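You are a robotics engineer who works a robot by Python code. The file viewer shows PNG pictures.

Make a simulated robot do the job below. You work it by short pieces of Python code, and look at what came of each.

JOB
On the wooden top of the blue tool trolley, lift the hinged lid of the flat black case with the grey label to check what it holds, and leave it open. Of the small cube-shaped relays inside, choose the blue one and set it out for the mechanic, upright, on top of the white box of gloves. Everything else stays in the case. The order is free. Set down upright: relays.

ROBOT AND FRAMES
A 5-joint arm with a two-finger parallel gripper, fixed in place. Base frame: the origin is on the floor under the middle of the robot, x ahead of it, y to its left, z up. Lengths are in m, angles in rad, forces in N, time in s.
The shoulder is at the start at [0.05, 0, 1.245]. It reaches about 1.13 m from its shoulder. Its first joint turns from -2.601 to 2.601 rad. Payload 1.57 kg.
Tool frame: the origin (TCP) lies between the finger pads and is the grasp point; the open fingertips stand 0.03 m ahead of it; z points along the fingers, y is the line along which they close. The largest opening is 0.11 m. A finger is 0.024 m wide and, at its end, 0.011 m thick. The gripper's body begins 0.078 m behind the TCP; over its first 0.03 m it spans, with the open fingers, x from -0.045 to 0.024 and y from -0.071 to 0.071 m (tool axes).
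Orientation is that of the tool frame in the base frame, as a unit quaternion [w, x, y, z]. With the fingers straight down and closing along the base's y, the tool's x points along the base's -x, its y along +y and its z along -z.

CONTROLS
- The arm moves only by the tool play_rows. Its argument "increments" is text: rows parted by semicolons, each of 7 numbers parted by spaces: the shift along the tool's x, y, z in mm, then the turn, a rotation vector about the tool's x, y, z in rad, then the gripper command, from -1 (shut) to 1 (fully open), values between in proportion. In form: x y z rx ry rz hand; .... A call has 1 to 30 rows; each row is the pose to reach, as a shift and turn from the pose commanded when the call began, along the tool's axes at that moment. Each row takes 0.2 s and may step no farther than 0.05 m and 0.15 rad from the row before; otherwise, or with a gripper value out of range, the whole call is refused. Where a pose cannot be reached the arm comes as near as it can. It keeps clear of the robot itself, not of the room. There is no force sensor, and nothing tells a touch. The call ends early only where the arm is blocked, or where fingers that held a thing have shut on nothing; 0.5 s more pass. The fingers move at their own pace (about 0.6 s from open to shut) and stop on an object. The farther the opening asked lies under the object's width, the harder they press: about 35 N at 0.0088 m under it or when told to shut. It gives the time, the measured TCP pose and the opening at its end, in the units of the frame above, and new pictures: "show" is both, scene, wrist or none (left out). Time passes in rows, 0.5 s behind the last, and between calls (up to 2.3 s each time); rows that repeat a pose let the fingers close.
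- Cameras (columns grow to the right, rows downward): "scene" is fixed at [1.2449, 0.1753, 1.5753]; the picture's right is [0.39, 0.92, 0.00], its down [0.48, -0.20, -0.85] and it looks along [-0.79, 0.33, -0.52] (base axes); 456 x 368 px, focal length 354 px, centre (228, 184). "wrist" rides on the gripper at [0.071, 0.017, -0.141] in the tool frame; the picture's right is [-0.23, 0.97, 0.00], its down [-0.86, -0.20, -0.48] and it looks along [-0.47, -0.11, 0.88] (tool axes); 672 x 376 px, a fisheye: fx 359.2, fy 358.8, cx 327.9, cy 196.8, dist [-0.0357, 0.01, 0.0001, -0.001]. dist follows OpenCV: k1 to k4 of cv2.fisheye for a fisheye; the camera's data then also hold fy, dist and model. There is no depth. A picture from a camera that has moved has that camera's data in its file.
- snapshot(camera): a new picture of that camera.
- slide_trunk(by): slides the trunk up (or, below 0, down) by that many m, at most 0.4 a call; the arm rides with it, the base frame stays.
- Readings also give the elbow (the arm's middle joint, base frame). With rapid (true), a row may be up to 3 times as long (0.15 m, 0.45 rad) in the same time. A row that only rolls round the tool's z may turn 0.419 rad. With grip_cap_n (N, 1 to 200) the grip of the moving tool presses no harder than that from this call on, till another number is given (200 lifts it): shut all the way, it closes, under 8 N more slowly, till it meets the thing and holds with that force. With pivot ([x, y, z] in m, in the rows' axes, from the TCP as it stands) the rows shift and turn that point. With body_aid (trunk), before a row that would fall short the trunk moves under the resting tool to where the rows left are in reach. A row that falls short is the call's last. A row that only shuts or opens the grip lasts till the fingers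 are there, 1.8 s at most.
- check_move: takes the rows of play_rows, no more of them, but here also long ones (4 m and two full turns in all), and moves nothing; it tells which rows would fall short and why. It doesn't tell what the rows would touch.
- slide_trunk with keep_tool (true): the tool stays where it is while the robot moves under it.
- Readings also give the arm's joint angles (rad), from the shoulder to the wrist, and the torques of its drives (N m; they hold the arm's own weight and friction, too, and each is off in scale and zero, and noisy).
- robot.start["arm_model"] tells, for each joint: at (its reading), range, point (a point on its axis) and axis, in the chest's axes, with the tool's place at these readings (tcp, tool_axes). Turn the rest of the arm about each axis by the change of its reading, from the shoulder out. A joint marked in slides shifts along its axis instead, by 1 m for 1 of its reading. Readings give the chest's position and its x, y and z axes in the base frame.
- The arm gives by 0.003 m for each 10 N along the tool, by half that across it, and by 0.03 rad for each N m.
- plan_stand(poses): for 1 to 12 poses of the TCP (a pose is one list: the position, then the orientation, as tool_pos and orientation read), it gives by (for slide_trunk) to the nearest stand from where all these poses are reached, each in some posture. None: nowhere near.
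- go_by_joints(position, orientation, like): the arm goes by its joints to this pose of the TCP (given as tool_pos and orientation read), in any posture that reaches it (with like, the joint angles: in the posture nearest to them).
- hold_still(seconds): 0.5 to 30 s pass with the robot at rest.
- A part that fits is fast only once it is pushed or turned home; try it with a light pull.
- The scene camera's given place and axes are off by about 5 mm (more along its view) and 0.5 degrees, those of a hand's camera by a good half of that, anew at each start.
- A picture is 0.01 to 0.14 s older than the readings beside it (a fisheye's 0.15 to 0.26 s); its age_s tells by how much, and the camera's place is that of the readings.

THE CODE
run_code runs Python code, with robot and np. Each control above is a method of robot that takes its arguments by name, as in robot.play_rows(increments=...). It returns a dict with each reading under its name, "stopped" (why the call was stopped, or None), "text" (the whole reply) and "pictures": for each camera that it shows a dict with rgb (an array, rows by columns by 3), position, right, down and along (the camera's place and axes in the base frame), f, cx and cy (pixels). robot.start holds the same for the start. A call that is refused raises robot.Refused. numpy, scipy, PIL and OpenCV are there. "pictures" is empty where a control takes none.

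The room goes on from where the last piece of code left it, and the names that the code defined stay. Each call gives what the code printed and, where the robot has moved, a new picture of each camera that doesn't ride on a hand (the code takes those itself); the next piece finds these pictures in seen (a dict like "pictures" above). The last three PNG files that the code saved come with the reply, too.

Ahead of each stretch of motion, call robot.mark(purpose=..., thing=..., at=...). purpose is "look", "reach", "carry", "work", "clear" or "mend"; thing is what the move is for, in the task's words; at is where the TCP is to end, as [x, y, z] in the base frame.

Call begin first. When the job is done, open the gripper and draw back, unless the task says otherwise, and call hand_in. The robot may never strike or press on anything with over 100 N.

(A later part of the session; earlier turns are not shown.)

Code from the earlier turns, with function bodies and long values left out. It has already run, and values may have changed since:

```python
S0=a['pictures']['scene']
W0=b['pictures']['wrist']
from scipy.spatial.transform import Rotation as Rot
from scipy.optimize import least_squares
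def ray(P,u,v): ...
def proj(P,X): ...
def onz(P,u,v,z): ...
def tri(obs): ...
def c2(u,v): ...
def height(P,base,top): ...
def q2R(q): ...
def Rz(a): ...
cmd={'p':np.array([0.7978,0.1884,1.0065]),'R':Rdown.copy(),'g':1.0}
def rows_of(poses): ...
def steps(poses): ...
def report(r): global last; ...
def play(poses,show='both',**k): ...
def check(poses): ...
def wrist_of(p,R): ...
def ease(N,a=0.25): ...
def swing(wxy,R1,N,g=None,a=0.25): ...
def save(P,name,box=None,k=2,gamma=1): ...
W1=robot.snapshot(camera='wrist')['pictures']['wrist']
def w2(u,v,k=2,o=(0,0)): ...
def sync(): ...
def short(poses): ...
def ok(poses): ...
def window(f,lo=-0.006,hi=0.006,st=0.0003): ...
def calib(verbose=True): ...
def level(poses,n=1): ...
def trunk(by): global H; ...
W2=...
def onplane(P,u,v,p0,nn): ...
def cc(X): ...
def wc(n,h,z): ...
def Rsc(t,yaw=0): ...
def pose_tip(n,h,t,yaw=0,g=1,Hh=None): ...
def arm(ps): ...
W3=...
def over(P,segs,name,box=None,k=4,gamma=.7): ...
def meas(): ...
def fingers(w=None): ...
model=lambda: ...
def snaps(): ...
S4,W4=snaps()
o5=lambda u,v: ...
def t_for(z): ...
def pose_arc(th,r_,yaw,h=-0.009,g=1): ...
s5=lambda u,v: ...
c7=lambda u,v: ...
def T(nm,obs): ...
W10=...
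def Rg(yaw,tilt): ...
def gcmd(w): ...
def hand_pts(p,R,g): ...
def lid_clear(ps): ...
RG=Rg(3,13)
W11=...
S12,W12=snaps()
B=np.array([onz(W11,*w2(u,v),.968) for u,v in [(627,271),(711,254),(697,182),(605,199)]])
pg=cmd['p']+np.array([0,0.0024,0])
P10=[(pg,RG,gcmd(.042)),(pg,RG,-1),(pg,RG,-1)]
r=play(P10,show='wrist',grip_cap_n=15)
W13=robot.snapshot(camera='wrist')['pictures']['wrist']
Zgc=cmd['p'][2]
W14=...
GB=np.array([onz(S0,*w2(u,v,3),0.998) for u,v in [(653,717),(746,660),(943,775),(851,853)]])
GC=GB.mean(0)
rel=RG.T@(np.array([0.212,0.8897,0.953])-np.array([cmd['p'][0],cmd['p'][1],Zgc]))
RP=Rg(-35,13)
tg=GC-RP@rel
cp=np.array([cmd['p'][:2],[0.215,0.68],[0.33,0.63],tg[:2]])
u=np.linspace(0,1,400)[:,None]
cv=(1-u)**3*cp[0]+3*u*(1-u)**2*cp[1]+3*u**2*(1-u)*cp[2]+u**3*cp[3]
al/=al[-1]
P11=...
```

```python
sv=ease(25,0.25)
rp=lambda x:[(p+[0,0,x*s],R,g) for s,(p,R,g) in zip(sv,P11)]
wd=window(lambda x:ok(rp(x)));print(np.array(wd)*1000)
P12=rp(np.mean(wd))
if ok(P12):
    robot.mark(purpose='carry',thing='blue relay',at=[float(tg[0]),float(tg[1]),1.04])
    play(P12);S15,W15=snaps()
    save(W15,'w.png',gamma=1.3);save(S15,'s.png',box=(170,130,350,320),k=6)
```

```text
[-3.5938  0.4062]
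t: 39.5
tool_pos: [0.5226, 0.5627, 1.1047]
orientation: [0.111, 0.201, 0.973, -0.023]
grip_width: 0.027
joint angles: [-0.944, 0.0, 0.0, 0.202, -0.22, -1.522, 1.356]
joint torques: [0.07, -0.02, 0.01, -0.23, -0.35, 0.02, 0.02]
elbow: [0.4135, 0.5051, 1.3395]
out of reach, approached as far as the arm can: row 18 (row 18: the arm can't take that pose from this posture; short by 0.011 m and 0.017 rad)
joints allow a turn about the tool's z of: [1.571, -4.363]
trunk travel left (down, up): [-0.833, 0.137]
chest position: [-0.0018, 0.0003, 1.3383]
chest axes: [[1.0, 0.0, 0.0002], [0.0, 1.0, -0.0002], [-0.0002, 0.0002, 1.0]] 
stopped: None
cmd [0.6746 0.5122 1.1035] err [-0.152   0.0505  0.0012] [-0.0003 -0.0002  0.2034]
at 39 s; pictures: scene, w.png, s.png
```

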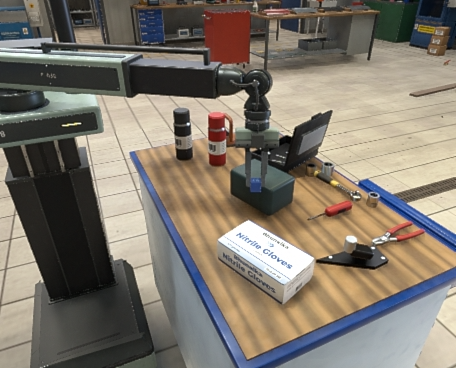

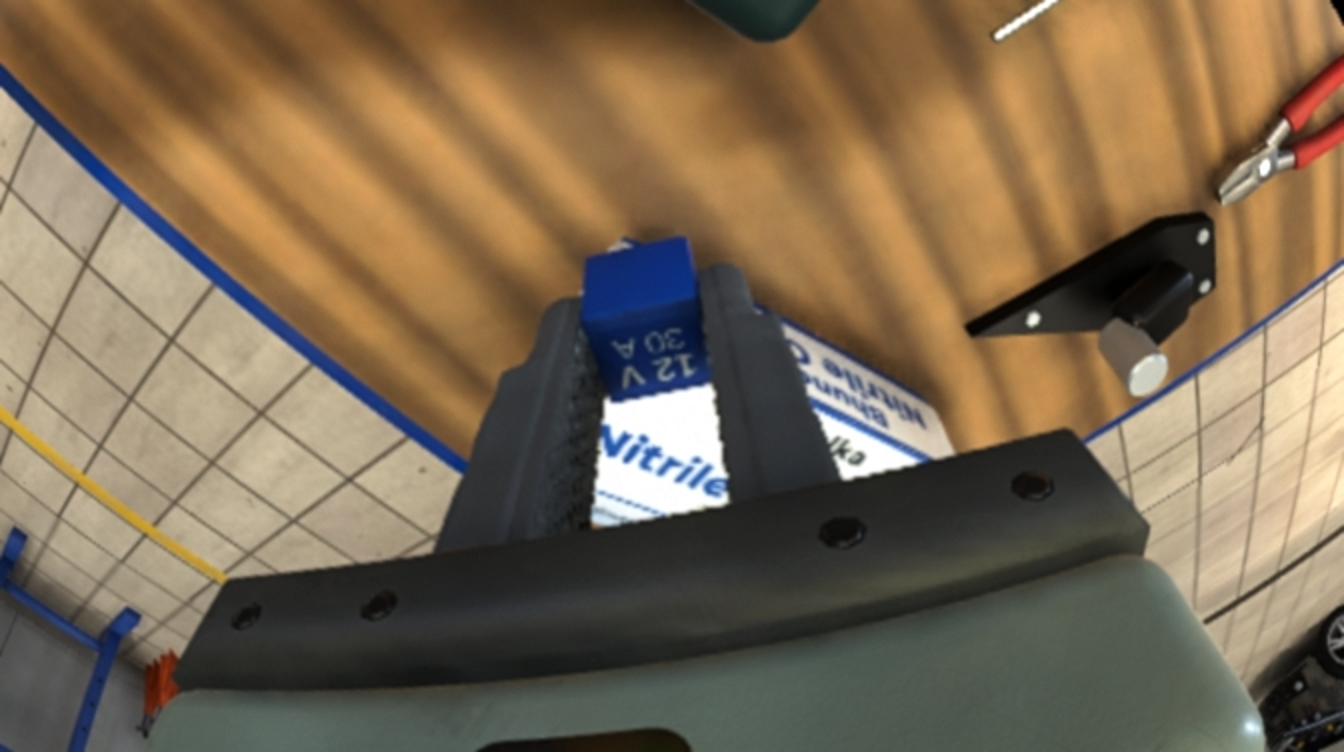

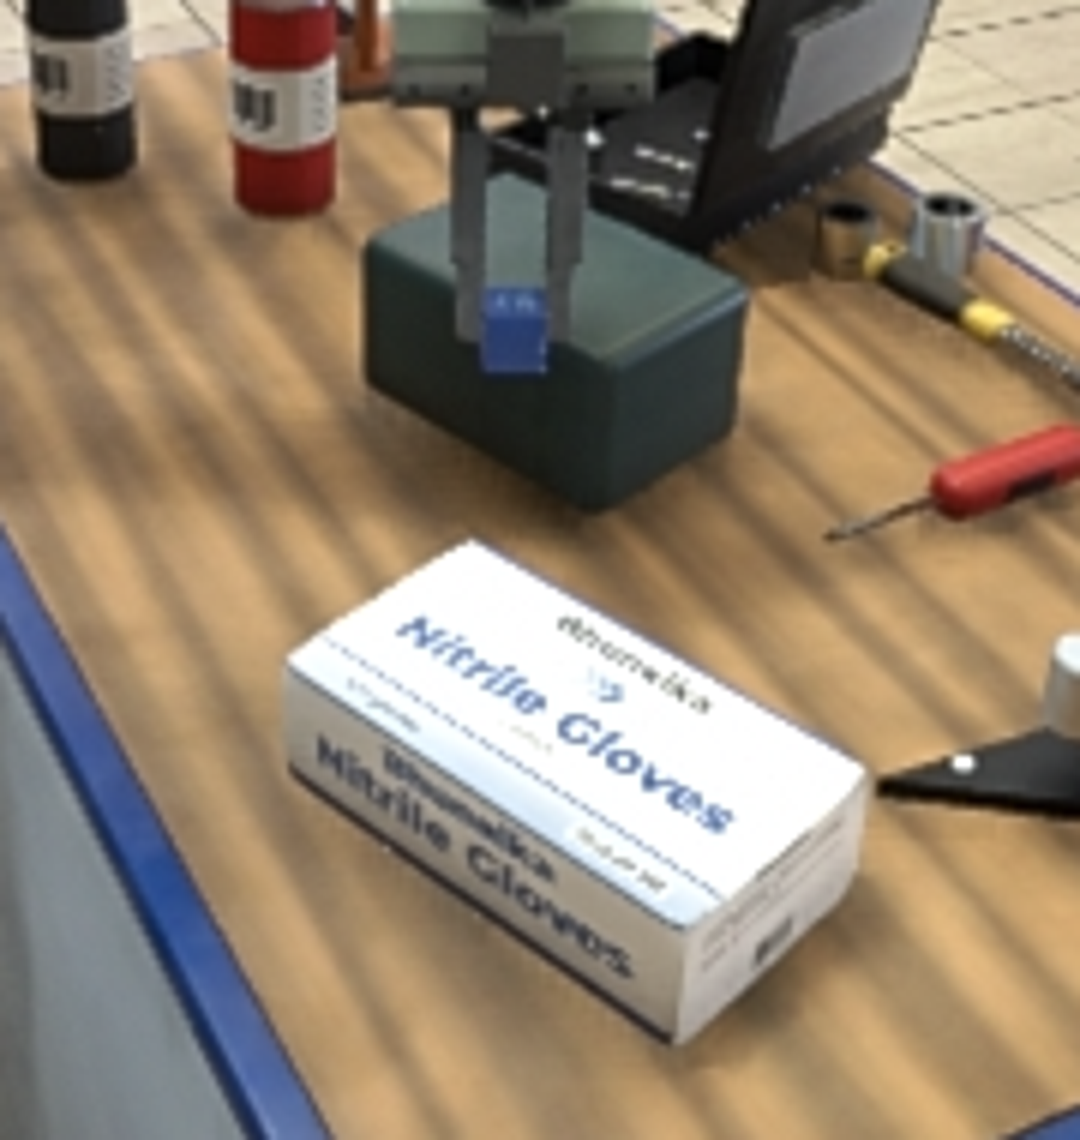

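```python
for i in (16,17): print(P12[i][0],np.array(last['tool_pos'])-P12[i][0])
f=2/3
cmd['p']=P12[16][0]*(1-f)+P12[17][0]*f;cmd['R']=P12[16][1]@Rot.from_rotvec(f*Rot.from_matrix(P12[16][1].T@P12[17][1]).as_rotvec()).as_matrix()
report(last)
Rkeep=cmd['R'].copy();calib();Rcal=cmd['R'].copy();cmd['R']=Rkeep
```

```text
[0.5028 0.5733 1.104 ] [ 0.0198 -0.0106  0.0007]
[0.5325 0.5621 1.1039] [-0.0099  0.0006  0.0008]
t: 39.5
tool_pos: [0.5226, 0.5627, 1.1047]
orientation: [0.111, 0.201, 0.973, -0.023]
grip_width: 0.027
joint angles: [-0.944, 0.0, 0.0, 0.202, -0.22, -1.522, 1.356]
joint torques: [0.07, -0.02, 0.01, -0.23, -0.35, 0.02, 0.02]
elbow: [0.4135, 0.5051, 1.3395]
out of reach, approached as far as the arm can: row 18 (row 18: the arm can't take that pose from this posture; short by 0.011 m and 0.017 rad)
joints allow a turn about the tool's z of: [1.571, -4.363]
trunk travel left (down, up): [-0.833, 0.137]
chest position: [-0.0018, 0.0003, 1.3383]
chest axes: [[1.0, 0.0, 0.0002], [0.0, 1.0, -0.0002], [-0.0002, 0.0002, 1.0]] 
stopped: None
cmd [0.5226 0.5659 1.1039] err [-0.     -0.0032  0.0008] [-0.0002 -0.0002 -0.0019]
[ 0.11  -0.104 -0.   ] [-2.9375  1.9375]
[-0.1334  0.0715  0.    ] [-3.25    1.5312]
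[-0.1075 -0.149  -0.    ] [-3.125   1.5937]
[-0.0117 -0.0162 -0.    ] [-3.5938  1.5937]
[0.1002 0.1389 0.    ] [-2.7188  2.    ]
slopes [ 1.6727  0.2713 -0.6795] res [-0.0238 -0.0238 -0.1341  0.2965 -0.1149]
at 39 s; pictures: scene
```

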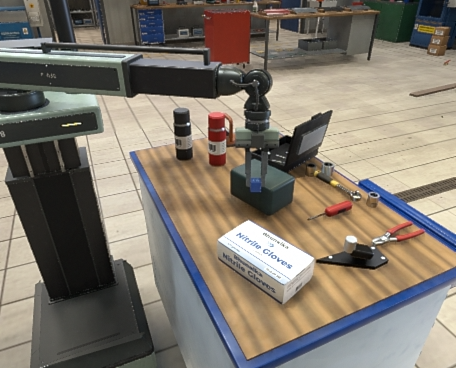

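```python
p0=cmd['p'].copy();R0=cmd['R'].copy();rv=Rot.from_matrix(R0.T@RP).as_rotvec();d=tg-p0;d[2]=0
P13=[(p0+d*s+[0,0,-0.0008+s*(0.00167*d[0]+0.00027*d[1])],R0@Rot.from_rotvec(s*rv).as_matrix(),-1) for s in ease(9,0.3)]
check(P13)
if ok(P13):
    play(P13);S16,W16=snaps()
    save(W16,'w.png',gamma=1.3);save(S16,'s.png',box=(170,130,350,320),k=6)
    save(W1,'w1.png',box=(150,0,360,280),k=4,gamma=1.5)
```

```text
9 (np.float64(0.022722054323512503), 0.028953853276783084) every row is in reach
t: 41.8
tool_pos: [0.6739, 0.5108, 1.1055]
orientation: [0.107, 0.301, 0.947, -0.035]
grip_width: 0.027
joint angles: [-0.75, 0.0, 0.0, 0.274, -0.22, -1.527, 1.372]
joint torques: [-0.69, -0.05, 0.01, -0.24, -0.33, 0.15, -0.01]
elbow: [0.5576, 0.4707, 1.3355]
joints allow a turn about the tool's z of: [1.571, -4.363]
trunk travel left (down, up): [-0.833, 0.137]
chest position: [0.0019, 0.0004, 1.3376]
chest axes: [[1.0, 0.0, -0.0001], [0.0, 1.0, 0.0], [0.0001, 0.0, 1.0]] 
stopped: None
cmd [0.6746 0.5122 1.1033] err [-0.0007 -0.0014  0.0022] [-0.0008  0.0021 -0.0048]
at 42 s; pictures: scene, w.png, s.png, w1.png
```

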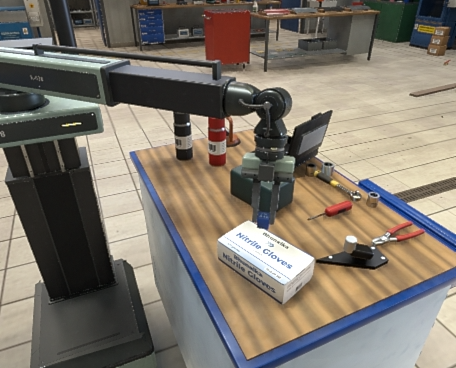

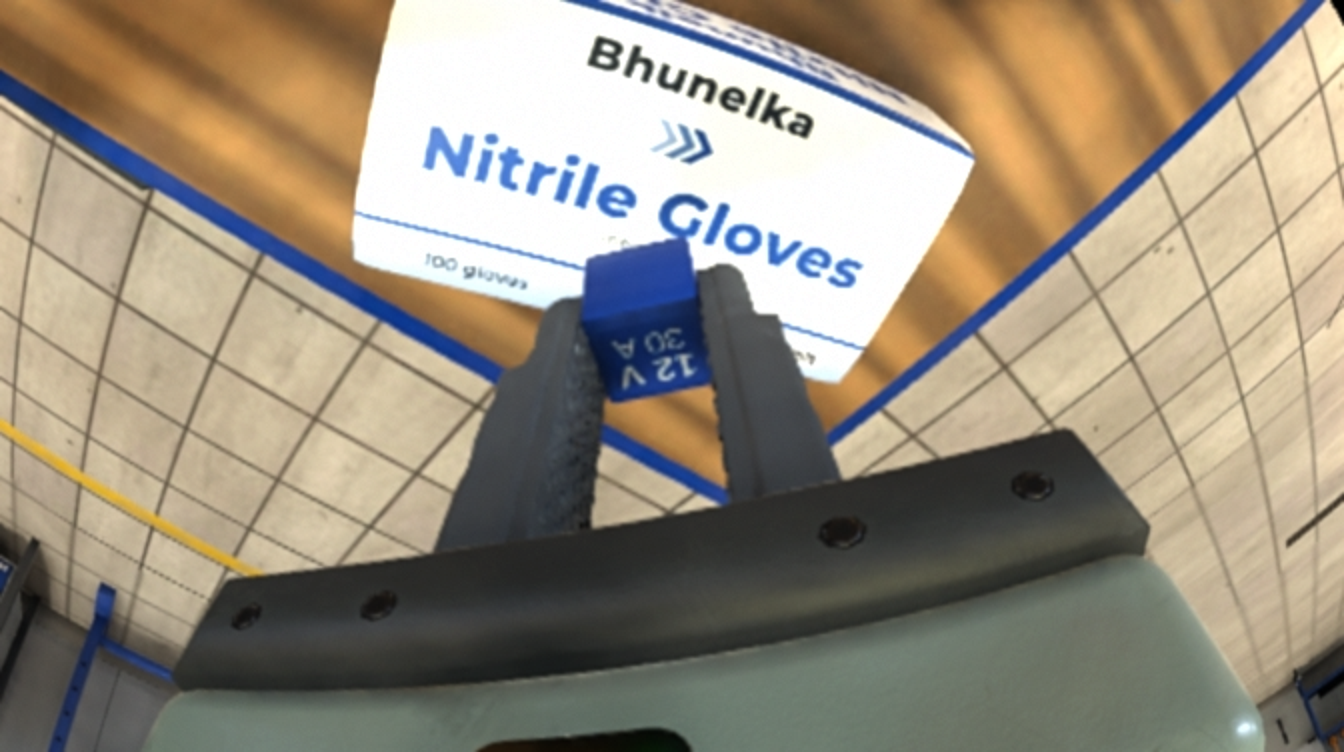

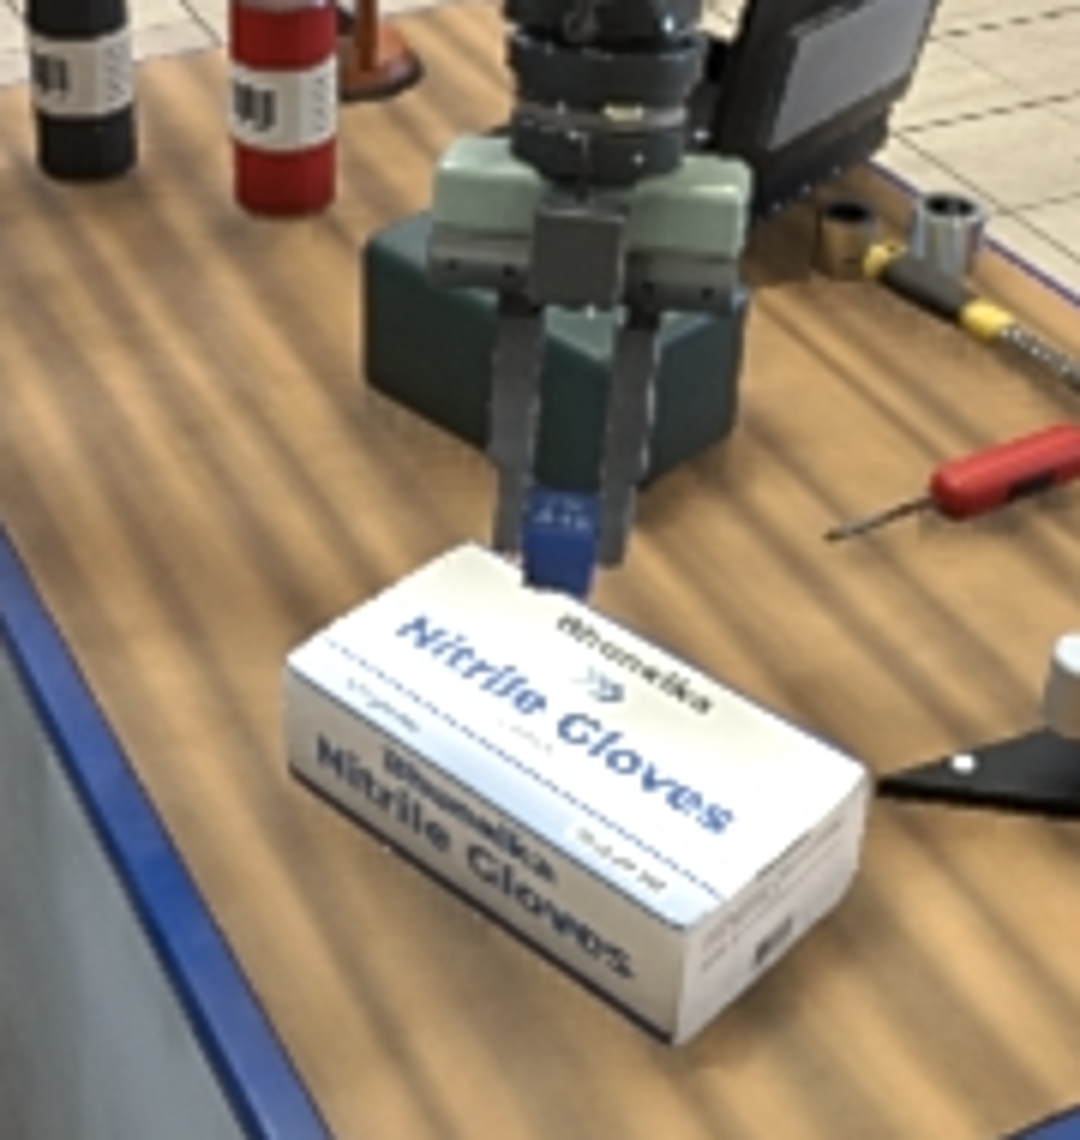

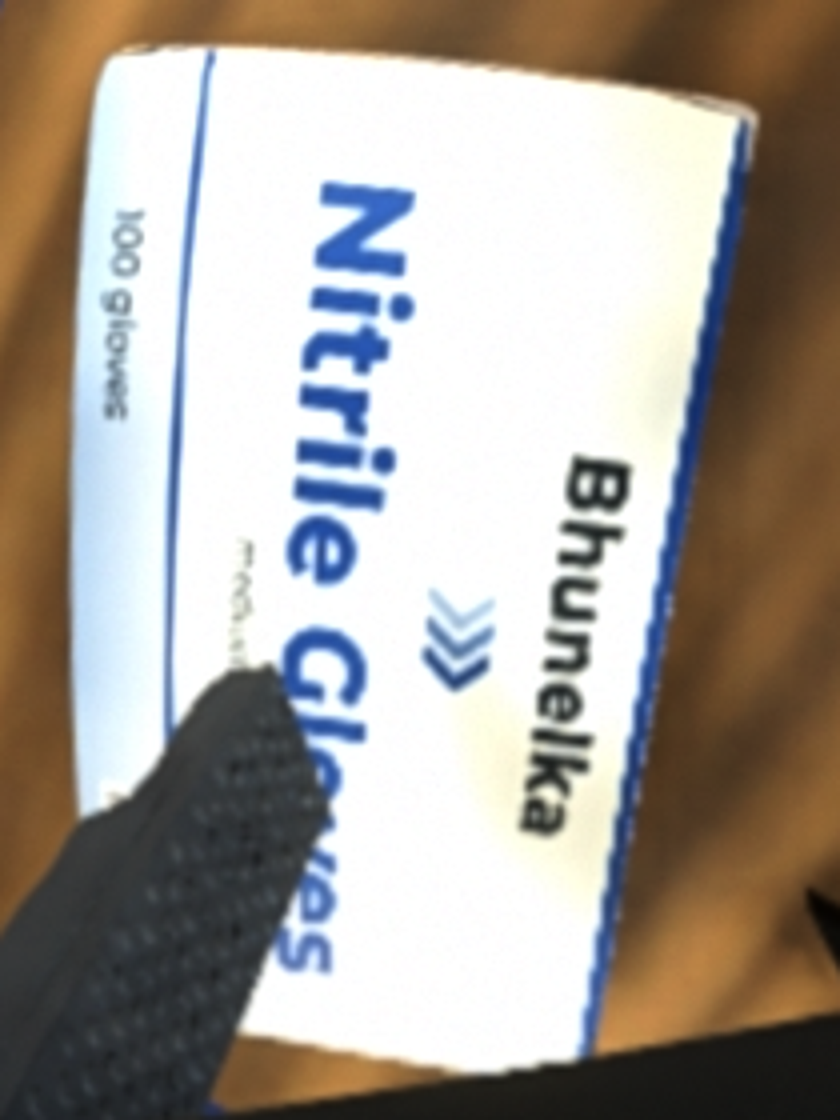

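```python
a1=lambda u,v:w2(u,v,4,(150,0));s6=lambda u,v:w2(u,v,6,(170,130))
for nm,obs in [('arrow',[(W1,*a1(455,691)),(W16,*w2(713,149))]),('arrow3',[(W1,*a1(455,691)),(W16,*w2(713,149)),(S16,*s6(622,699))]),('i dot',[(W1,*a1(402,307)),(W16,*w2(487,147))]),('i2',[(W1,*a1(386,466)),(W16,*w2(571,169))]),('B',[(W1,*a1(630,464)),(W16,*w2(598,36))]),
   ('N',[(W1,*a1(415,193)),(W16,*w2(430,126))]),('i dot15',[(W15,*w2(637,441)),(W16,*w2(487,147))]),('i2 15',[(W15,*w2(690,461)),(W16,*w2(571,169))]),
   ('corner',[(S16,*s6(865,770)),(W16,*w2(975,156))]),('corner',[(S16,*s6(683,929)),(W16,*w2(838,383))]),('corner',[(S16,*s6(286,660)),(W16,*w2(353,259))]),
   ('relay top L',[(S16,*s6(524,533)),(W16,*w2(612,403))]),('relay top R',[(S16,*s6(594,539)),(W16,*w2(714,383))])]:
    print(nm,*tri(obs))
p,R=meas()
def cube(p,R,top=0.968,bot=0.938):
    c=p+R@rel;A=R@RG.T@Rz(np.radians(3));q=lambda x,y,z:c+A@np.array([x*.014,y*.014,z-0.953])
    sq=[(1,1),(1,-1),(-1,-1),(-1,1),(1,1)]
    return [[q(x,y,z) for x,y in sq] for z in (top,bot)]
print(np.mean(cube(p,R)[1][:4],0))
over(W16,cube(p,R),'o.png',box=(270,100,380,220),k=8)
over(S16,cube(p,R)+fingers(),'o2.png',box=(235,190,295,250),k=14,gamma=1)
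T('bit',[(W10,*w2(1318,277)),(W12,*w2(711,300))])
T('bit tip',[(W12,*w2(729,247)),(W14,*w2(680,97))]);T('bit tip',[(W12,*w2(583,276)),(W14,*w2(585,114))]);T('grey base',[(W12,*w2(294,163)),(W14,*w2(410,44))]);T('grey base',[(W12,*w2(334,246)),(W14,*w2(430,98))]);T('grey top',[(W12,*w2(222,336)),(W14,*w2(353,146))])
```

```text
arrow [0.6842 0.5372 0.9984] [array([-1. ,  0.7]), array([-0.5, -1.3])]
arrow3 [0.6829 0.5359 0.9996] [array([-1.9, -0.8]), array([-3. , -0.5]), array([ 1.3, -0.1])]
i dot [0.6227 0.493  1.0068] [array([-2.4,  1.6]), array([-1.2, -2.7])]
i2 [0.6488 0.5045 1.0085] [array([-2.5,  1.9]), array([-1.4, -3. ])]
B [0.6288 0.5423 0.9957] [array([-1.6,  1. ]), array([-0.8, -1.9])]
N [0.604  0.4847 1.0014] [array([-0.9,  0.5]), array([-0.4, -0.9])]
i dot15 [0.6256 0.486  0.9939] [array([ 0.5, -0.3]), array([-0.6,  0.5])]
i2 15 [0.6547 0.4962 0.9912] [array([ 0.7, -0.4]), array([-0.9,  0.7])]
corner [0.7552 0.6022 0.9998] [array([ 1. , -0.3]), array([-3. ,  0.5])]
corner [0.7989 0.4953 0.9996] [array([ 1.2, -0. ]), array([-2.9,  0.6])]
corner [0.6074 0.4177 0.9987] [array([0.7, 0.4]), array([-2.4,  0.9])]
relay top L [0.6779 0.4886 1.0926] [array([1. , 0.3]), array([-4.4,  1.4])]
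relay top R [0.6924 0.5106 1.0938] [array([1. , 0.2]), array([-4.5,  1.2])]
[0.677  0.5082 1.0634]
bit [0.1996 0.9023 0.9675] [0.0334 0.0171 0.9675] [array([-0.2, -0. ]), array([-0.2, -0.3])]
bit tip [0.1953 0.9089 0.9528] [0.0352 0.0248 0.9528] [array([-0.2,  0.1]), array([ 0.1, -0.1])]
bit tip [0.1942 0.8722 0.9561] [ 0.0486 -0.0093  0.9561] [array([-2.4,  0. ]), array([ 1.5, -0. ])]
grey base [0.1493 0.8095 0.9478] [ 0.1121 -0.0531  0.9478] [array([-0.9, -0.8]), array([0.5, 0.5])]
grey base [0.1739 0.8112 0.9489] [ 0.0884 -0.06    0.9489] [array([-1.1, -0.7]), array([0.7, 0.4])]
grey top [0.1783 0.7822 0.9719] [ 0.0941 -0.0886  0.9719] [array([-1.5, -1. ]), array([0.9, 0.7])]
at 42 s; pictures: o.png, o2.png
```

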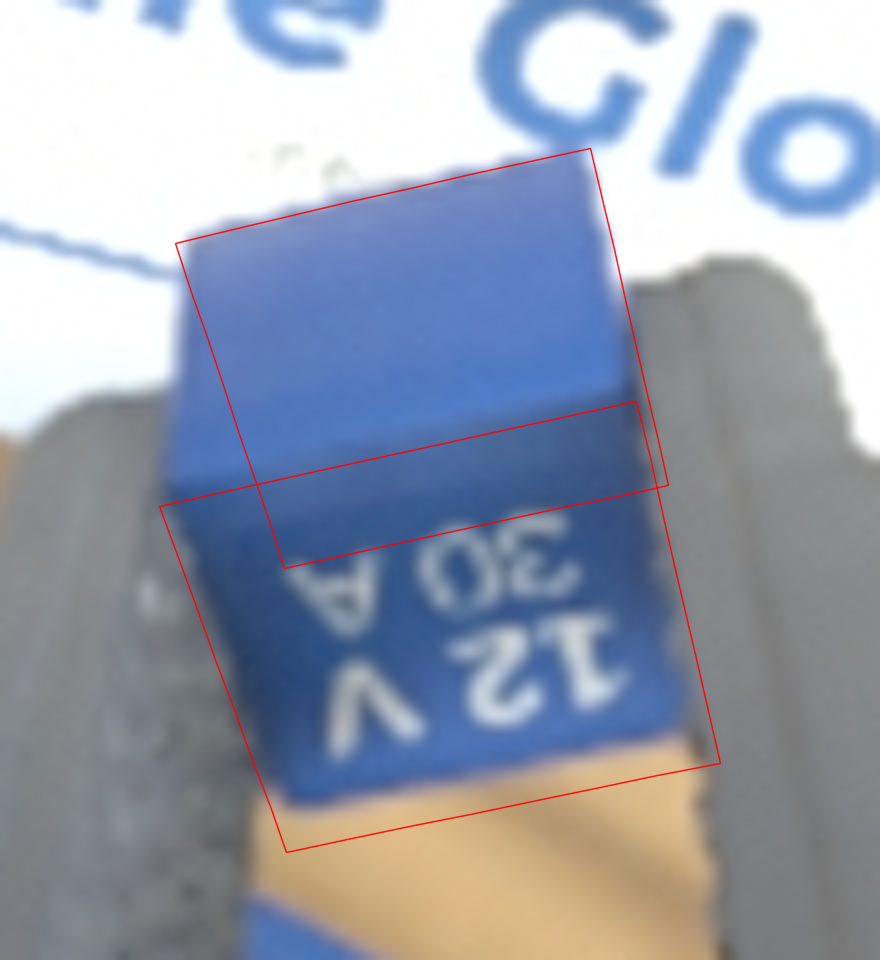

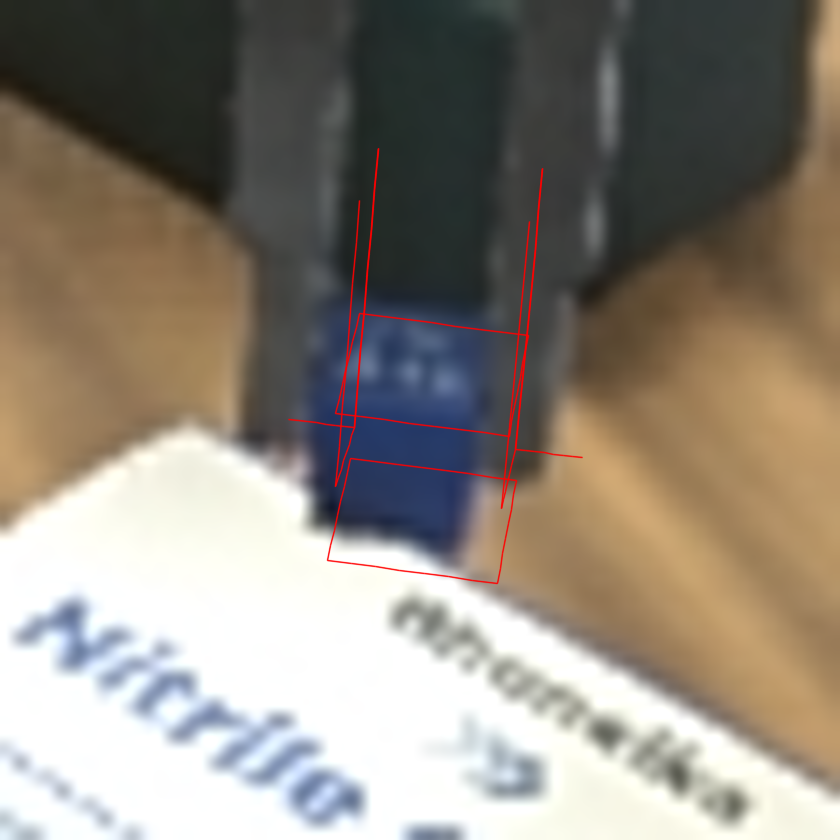

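```python
Ws={'0':W0,'1':W1,'2':W2,'3':W3,'4':W4,'10':W10,'11':W11,'12':W12,'14':W14,'15':W15,'16':W16}
tr={
'arrow':[('1',a1(455,691)),('16',w2(713,149)),('S',s6(622,699))],
'idot':[('1',a1(402,307)),('16',w2(487,147)),('15',w2(637,441))],
'i2':[('1',a1(386,466)),('16',w2(571,169)),('15',w2(690,461))],
'B':[('1',a1(630,464)),('16',w2(598,36))],'N':[('1',a1(415,193)),('16',w2(430,126))],
'g1':[('S',s6(865,770)),('16',w2(975,156))],'g2':[('S',s6(683,929)),('16',w2(838,383))],'g3':[('S',s6(286,660)),('16',w2(353,259)),('1',a1(104,55))],'g4':[('S',s6(472,541)),('1',a1(752,118))],
'tc':[('S',w2(742,1079,3)),('0',(563.7,199.3)),('1',w2(180,430))],
'tri':[('S',s6(877,783)),('1',w2(705,445)),('15',w2(968,333))],'dot':[('S',s6(963,763)),('15',w2(1033,319))],'knob':[('S',w2(1052,718,3)),('15',w2(1148,374))],
'sd':[('S',s6(824,540)),('15',w2(994,39))],
'sock3':[('S',w2(1121,583,3)),('1',w2(1220,513)),('2',w2(71,489)),('3',w2(408,77))],
'sock2':[('S',c2(912,553)),('2',w2(338,388)),('3',w2(590,71)),('4',w2(369,144))],
'sock4':[('S',c2(1083,545)),('3',w2(568,150)),('4',w2(370,230))],
'sockA':[('S',c2(462,162)),('3',w2(1192,460))],
'fn':[('S',c2(288,382)),('2',w2(789,10))],'hn':[('S',c2(597,520)),('2',w2(401,171))],
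'tabn':[('S',c2(415,302)),('2',w2(895,223)),('3',o5(871,235)),('4',o5(316,490))],'tabf':[('S',c2(508,262)),('3',o5(877,575)),('4',o5(370,1030))],
'b0':[('10',w2(1307,168)),('11',w2(627,271)),('12',w2(620,406))],'b1':[('10',w2(1275,222)),('11',w2(711,254)),('12',w2(728,384))],'b2':[('10',w2(1318,277)),('11',w2(697,182)),('12',w2(713,298))],
'k1':[('10',w2(1229,364)),('11',w2(909,164)),('12',w2(987,268)),('14',w2(839,95))],'k2':[('10',w2(1260,419)),('11',w2(904,86)),('12',w2(988,168)),('14',w2(831,31))],
'greyb':[('11',w2(377,84)),('12',w2(294,163)),('14',w2(410,44))],'greyb2':[('11',w2(404,152)),('12',w2(334,246)),('14',w2(430,98))],'greyt':[('11',w2(311,214)),('12',w2(222,336)),('14',w2(353,146))],
'rimc':[('11',w2(162,181)),('12',w2(45,296)),('14',w2(226,119)),('S',s5(603,465))],
}
def adj(P,d,e=None):
    Q=dict(P);M=np.stack([P['right'],P['down'],P['along']],1);pos=P['position']+M@d[:3];M=M@Rot.from_rotvec(d[3:]).as_matrix()
    if e is not None:
        E=Rot.from_rotvec(e[3:]).as_matrix();c=pos+0.15*M[:,2];pos=c+E@(pos-c)+e[:3];M=E@M
    Q['position']=pos;Q['right'],Q['down'],Q['along']=M.T;return Q
names=list(tr);wk=list(Ws)
X0=np.array([tri([((S0 if k=='S' else Ws[k]),*uv) for k,uv in tr[n]])[0] for n in names])
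p16,R16=meas();p15,R15=np.array([0.5226,0.5627,1.1047]),q2R([0.111,0.201,0.973,-0.023])
o8=lambda u,v:w2(u,v,8,(270,100));o14=lambda u,v:w2(u,v,14,(235,190))
cw=[((-1,-1,0),o8(186,235)),((-1,1,0),o8(582,148)),((-1,-1,1),o8(163,490)),((-1,1,1),o8(628,392)),((1,-1,1),o8(285,815)),((1,1,1),o8(695,730))]
cs16=[((1,-1,0),o14(305,527)),((1,1,0),o14(468,550)),((-1,-1,1),o14(322,292)),((-1,1,1),o14(490,310))]
cs15=[((1,-1,0),s6(481,374)),((1,1,0),s6(548,374)),((-1,-1,1),s6(484,286)),((-1,1,1),s6(547,286))]
fw=[((.012,.055,.03),w2(857,238)),((.012,-.055,.03),w2(437,332)),((-.012,-.055,.03),w2(464,402)),((-.012,.055,.03),w2(865,318)),((.012,.025,.03),w2(739,261)),((.012,-.025,.03),w2(545,304))]
A0=RG.T@Rz(np.radians(3))
def unpack(x): return x[:6],x[6:12],x[12:12+6*len(wk)].reshape(-1,6),x[12+6*len(wk):-5].reshape(-1,3),x[-5:]
def cpt(c,s): return rel+A0@np.array([c[0]+s[0]*c[3],s[1]*.014,c[1]+s[2]*c[2]])
def res(x):
    ds,dw,E,X,c=unpack(x);C={k:adj(Ws[k],dw,E[i]) for i,k in enumerate(wk)};C['S']=adj(S0,ds);r=[]
    for n,Xi in zip(names,X):
        for k,uv in tr[n]: r+=list((proj(C[k],Xi)[0]-uv)/(0.6 if k=='S' else 0.9))
    r+=list((X[:9,2]-c[4])/0.0007)
    Wt=adj(W16,dw);W0t=adj(W0,dw);pp,RR=np.array(robot.start['tool_pos']),q2R(robot.start['orientation'])
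    for v,uv in fw: r+=list((proj(W0t,pp+RR@np.array(v))[0]-uv)/1.5)
    for s,uv in cw: r+=list((proj(Wt,p16+R16@cpt(c,s))[0]-uv)/1.)
    for cs,p_,R_,k in ((cs16,p16,R16,'16'),(cs15,p15,R15,'15')):
        for s,uv in cs: r+=list((proj(C['S'],p_+E[wk.index(k),:3]+R_@cpt(c,s))[0]-uv)/.6)
    r+=list(ds/np.array([.004,.004,.008,.007,.007,.007]))+list(dw/np.array([.002,.002,.004,.005,.005,.005]))+list((E/np.array([.001,.001,.0007,.003,.003,.003])).ravel())+[(c[3]-.014)/.0005]
    return np.array(r)
x0=np.r_[np.zeros(12+6*len(wk)),X0.ravel(),0,-.015,.03,.014,.998]
sol=least_squares(res,x0,loss='soft_l1',x_scale=0.001,max_nfev=25)
ds,dw,E,X,c=unpack(sol.x);print(sol.cost,len(sol.fun),ds,dw,c,E[-1])
for n,x_ in zip(names,X): print(n,x_)
zb=(p16+E[-1,:3]+R16@cpt(c,(0,0,0)))[2];print('bottom',zb,'gap',zb-c[4])
cov=np.linalg.inv(sol.jac.T@sol.jac);gv=np.zeros(len(x0));gv[-1]=-1;gv[-4]=1;gv[12+6*(len(wk)-1)+2]=1;print(np.sqrt(gv@cov@gv))
```

```text
55.2260410132201 304 [ 0.0027  0.0048 -0.0095  0.0018  0.0003 -0.0011] [ 0.0001 -0.0004  0.0016 -0.003   0.0017  0.0024] [-0.0002 -0.0157  0.029   0.0132  0.9954] [-0.0016  0.0002 -0.0001  0.0007 -0.     -0.0003]
arrow [0.6859 0.5357 0.9953]
idot [0.6251 0.4885 0.9957]
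i2 [0.6528 0.4999 0.9954]
B [0.6295 0.5413 0.9952]
N [0.6049 0.4824 0.9955]
g1 [0.7591 0.6042 0.9953]
g2 [0.8033 0.4957 0.9954]
g3 [0.6087 0.4177 0.9953]
g4 [0.5643 0.5257 0.9953]
tc [0.8906 0.3689 0.9293]
tri [0.7194 0.6445 0.9389]
dot [0.7297 0.6817 0.9457]
knob [0.7462 0.7207 1.0055]
sd [0.5721 0.7179 0.9455]
sock3 [0.5672 0.96   0.9703]
sock2 [0.3289 0.8921 0.9705]
sock4 [0.3457 0.9547 0.971 ]
sockA [-0.0671  0.9186  0.973 ]
fn [0.1301 0.7349 0.9832]
hn [0.2771 0.7904 0.982 ]
tabn [0.0868 0.8147 0.9864]
tabf [0.0664 0.8693 0.9875]
b0 [0.2261 0.8767 0.9686]
b1 [0.2246 0.9042 0.9689]
b2 [0.1987 0.9034 0.9683]
k1 [0.2021 0.9706 0.9679]
k2 [0.1751 0.9689 0.9683]
greyb [0.1519 0.8081 0.9415]
greyb2 [0.1777 0.8094 0.9418]
greyt [0.1813 0.7807 0.9672]
rimc [0.1497 0.7342 0.9734]
bottom 1.0625801353217061 gap 0.0671878216224524
0.0011651261263515014
at 42 s; pictures: none, as the robot has not moved
```

```python
robot.mark(purpose='carry',thing='blue relay',at=[0.674,0.511,1.038])
trunk(-0.067);S17,W17=snaps()
p,R=meas();Sa=adj(S17,ds);Wa=adj(W17,dw)
print('bottom',p+R@cpt(c,(0,0,0)))
sq=[(1,1),(1,-1),(-1,-1),(-1,1),(1,1)]
foot=[np.r_[(p+R@cpt(c,(a,b,0)))[:2],c[4]] for a,b in sq]
over(Sa,[foot],'o2.png',box=(235,215,295,275),k=14,gamma=1)
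over(Wa,[foot]+[[x_] for x_ in X[:9]],'o.png',k=2,gamma=1.3)
save({'rgb':np.hstack([W['rgb'][100:220,270:380] for W in (W16,W17)])},'c.png',k=6,gamma=.8)
```

```text
t: 43.1
tool_pos: [0.6751, 0.5106, 1.0401]
orientation: [0.109, 0.302, 0.946, -0.036]
grip_width: 0.027
joint angles: [-0.752, 0.0, 0.0, 0.274, -0.223, -1.527, 1.372]
joint torques: [-0.12, -0.04, -0.01, -0.17, 0.12, -0.09, -0.02]
elbow: [0.5576, 0.4738, 1.2751]
trunk travel left (down, up): [-0.766, 0.204]
chest position: [0.0007, -0.0015, 1.2708]
chest axes: [[1.0, 0.0, 0.0001], [0.0, 1.0, 0.0002], [-0.0001, -0.0002, 1.0]] 
stopped: None
cmd [0.6746 0.5122 1.0363] err [ 0.0005 -0.0016  0.0038] [-0.0037 -0.0014 -0.0074]
bottom [0.6782 0.5079 0.9973]
at 43 s; pictures: scene, o2.png, o.png, c.png
```

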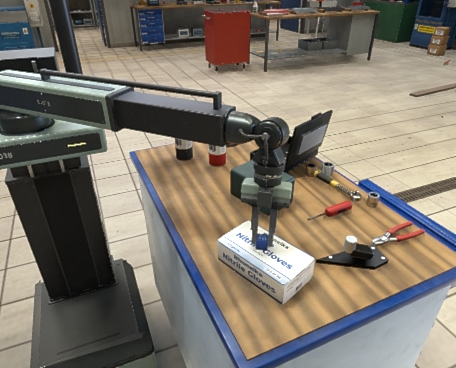

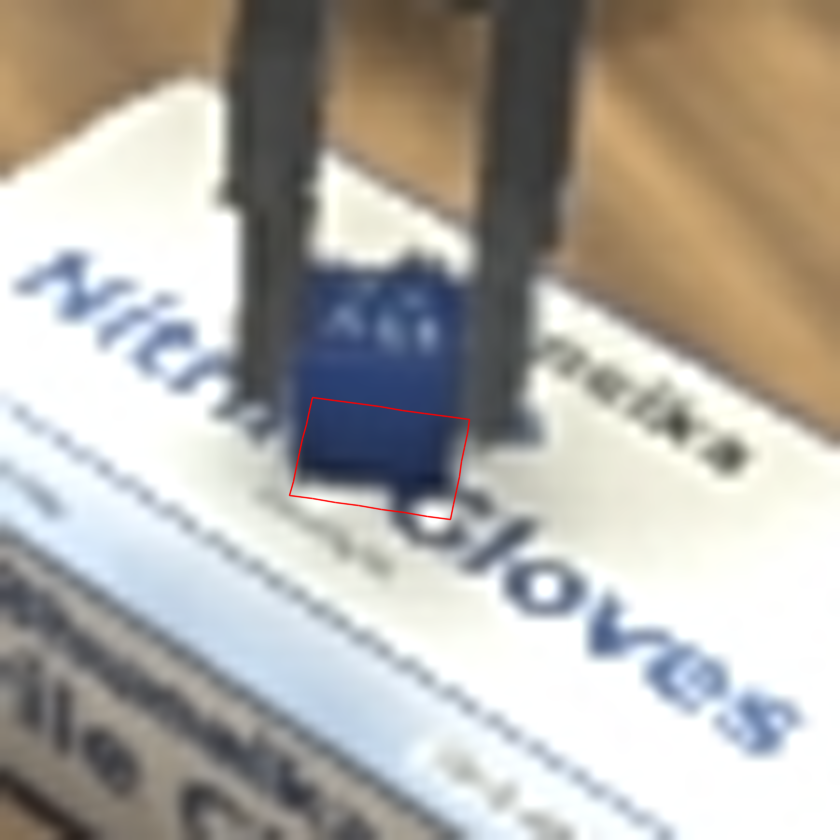

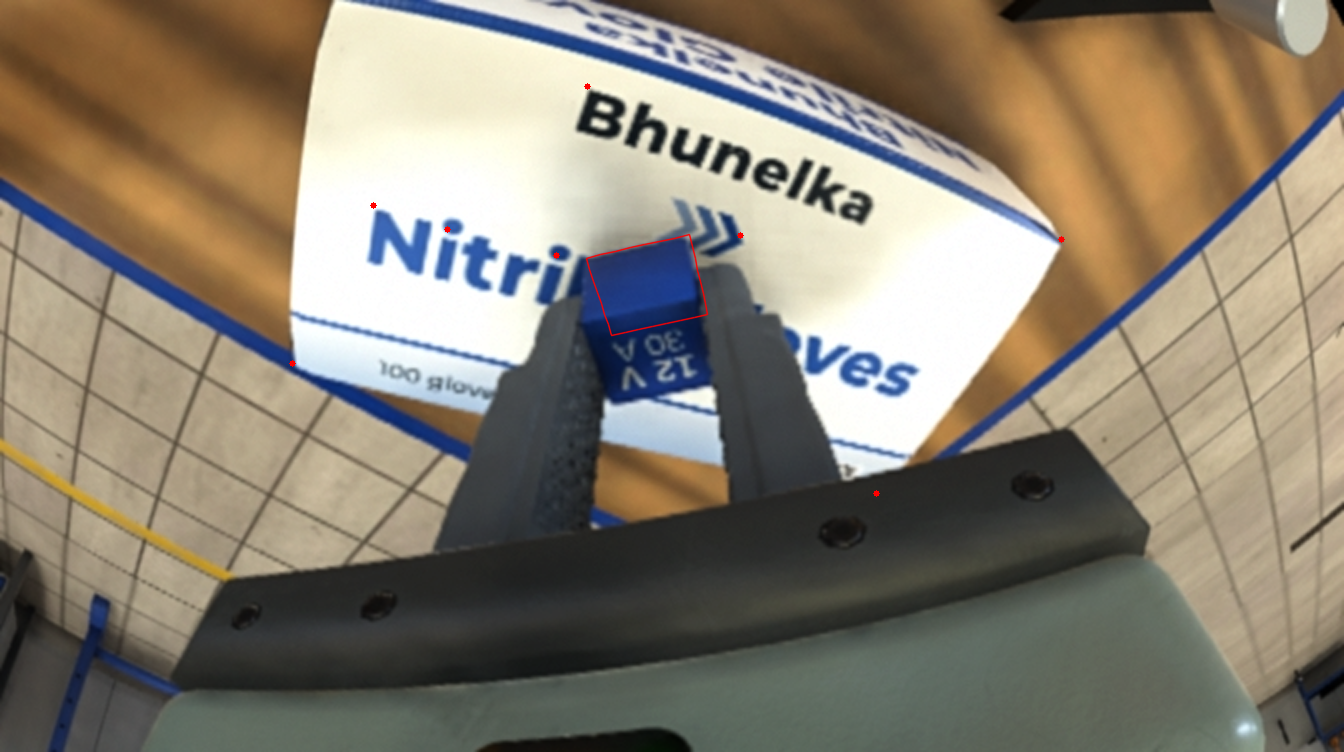

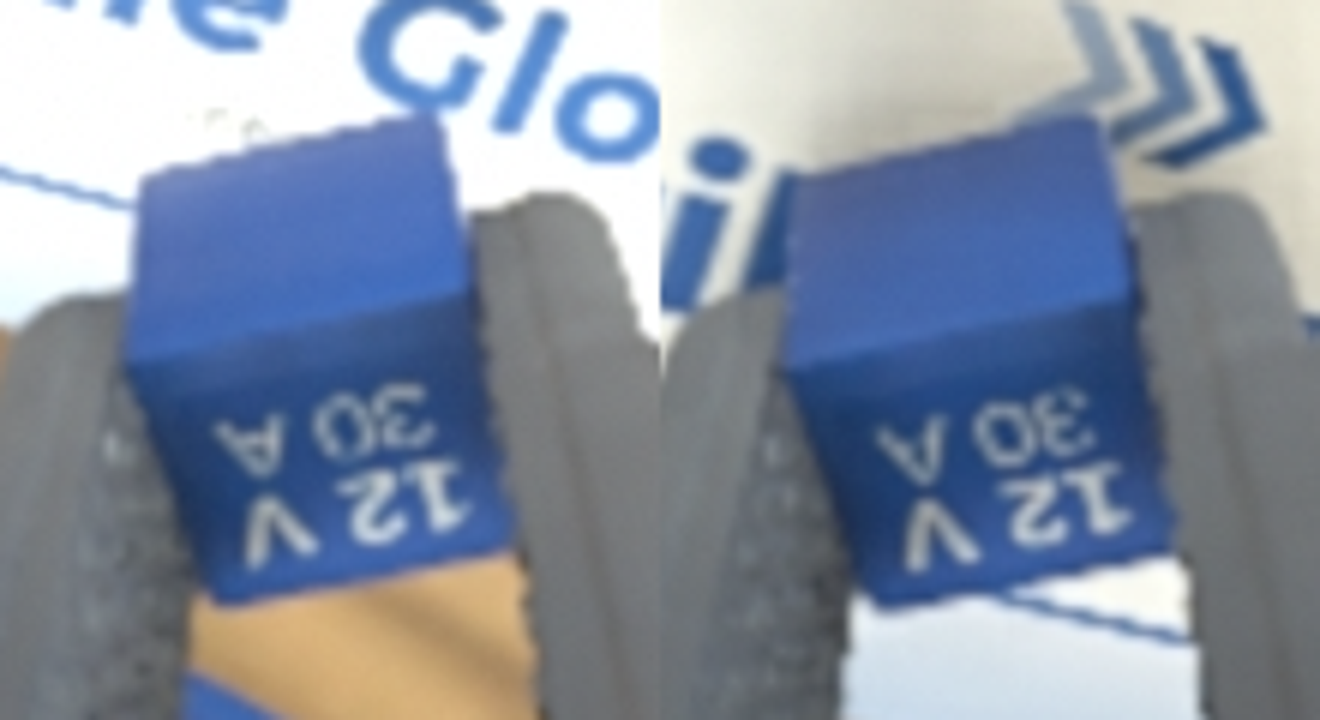

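```python
robot.mark(purpose='clear',thing='blue relay',at=[0.675,0.511,1.17])
r=robot.play_rows(increments='0 0 0 0 0 0 1');cmd['g']=1;report(r)
if r['grip_width']>0.06:
    trunk(0.13)
S18,W18=snaps()
save(W18,'w.png',gamma=1.1);save(S18,'s.png',k=3)
save({'rgb':np.hstack([S['rgb'][95:320,160:440] for S in (S0,S18)])},'c.png',k=3)
```

```text
t: 44.0
tool_pos: [0.6748, 0.5107, 1.0396]
orientation: [0.109, 0.302, 0.947, -0.035]
grip_width: 0.1097
joint angles: [-0.752, 0.0, 0.0, 0.272, -0.225, -1.524, 1.374]
joint torques: [0.4, -0.05, -0.01, 0.1, -0.19, 0.11, -0.03]
elbow: [0.5569, 0.4729, 1.2694]
joints allow a turn about the tool's z of: [1.571, -4.363]
trunk travel left (down, up): [-0.766, 0.204]
chest position: [0.0008, -0.0013, 1.2705]
chest axes: [[1.0, 0.0, 0.0], [0.0, 1.0, 0.0], [0.0, 0.0, 1.0]] 
stopped: None
cmd [0.6746 0.5122 1.0363] err [ 0.0002 -0.0015  0.0033] [-0.0018 -0.0017 -0.0066]
t: 45.8
tool_pos: [0.6732, 0.5103, 1.1692]
orientation: [0.11, 0.302, 0.946, -0.035]
grip_width: 0.1097
joint angles: [-0.752, 0.0, 0.0, 0.272, -0.225, -1.524, 1.374]
joint torques: [0.13, -0.03, -0.01, -0.01, -0.17, 0.03, -0.03]
elbow: [0.5558, 0.4756, 1.3996]
trunk travel left (down, up): [-0.896, 0.074]
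chest position: [0.0, -0.0012, 1.4026]
chest axes: [[1.0, 0.0, 0.0], [0.0, 1.0, 0.0002], [0.0, -0.0002, 1.0]] 
stopped: None
cmd [0.6746 0.5122 1.1663] err [-0.0014 -0.0019  0.0029] [-0.0024 -0.0038 -0.0071]
at 46 s; pictures: scene, w.png, s.png, c.png
```

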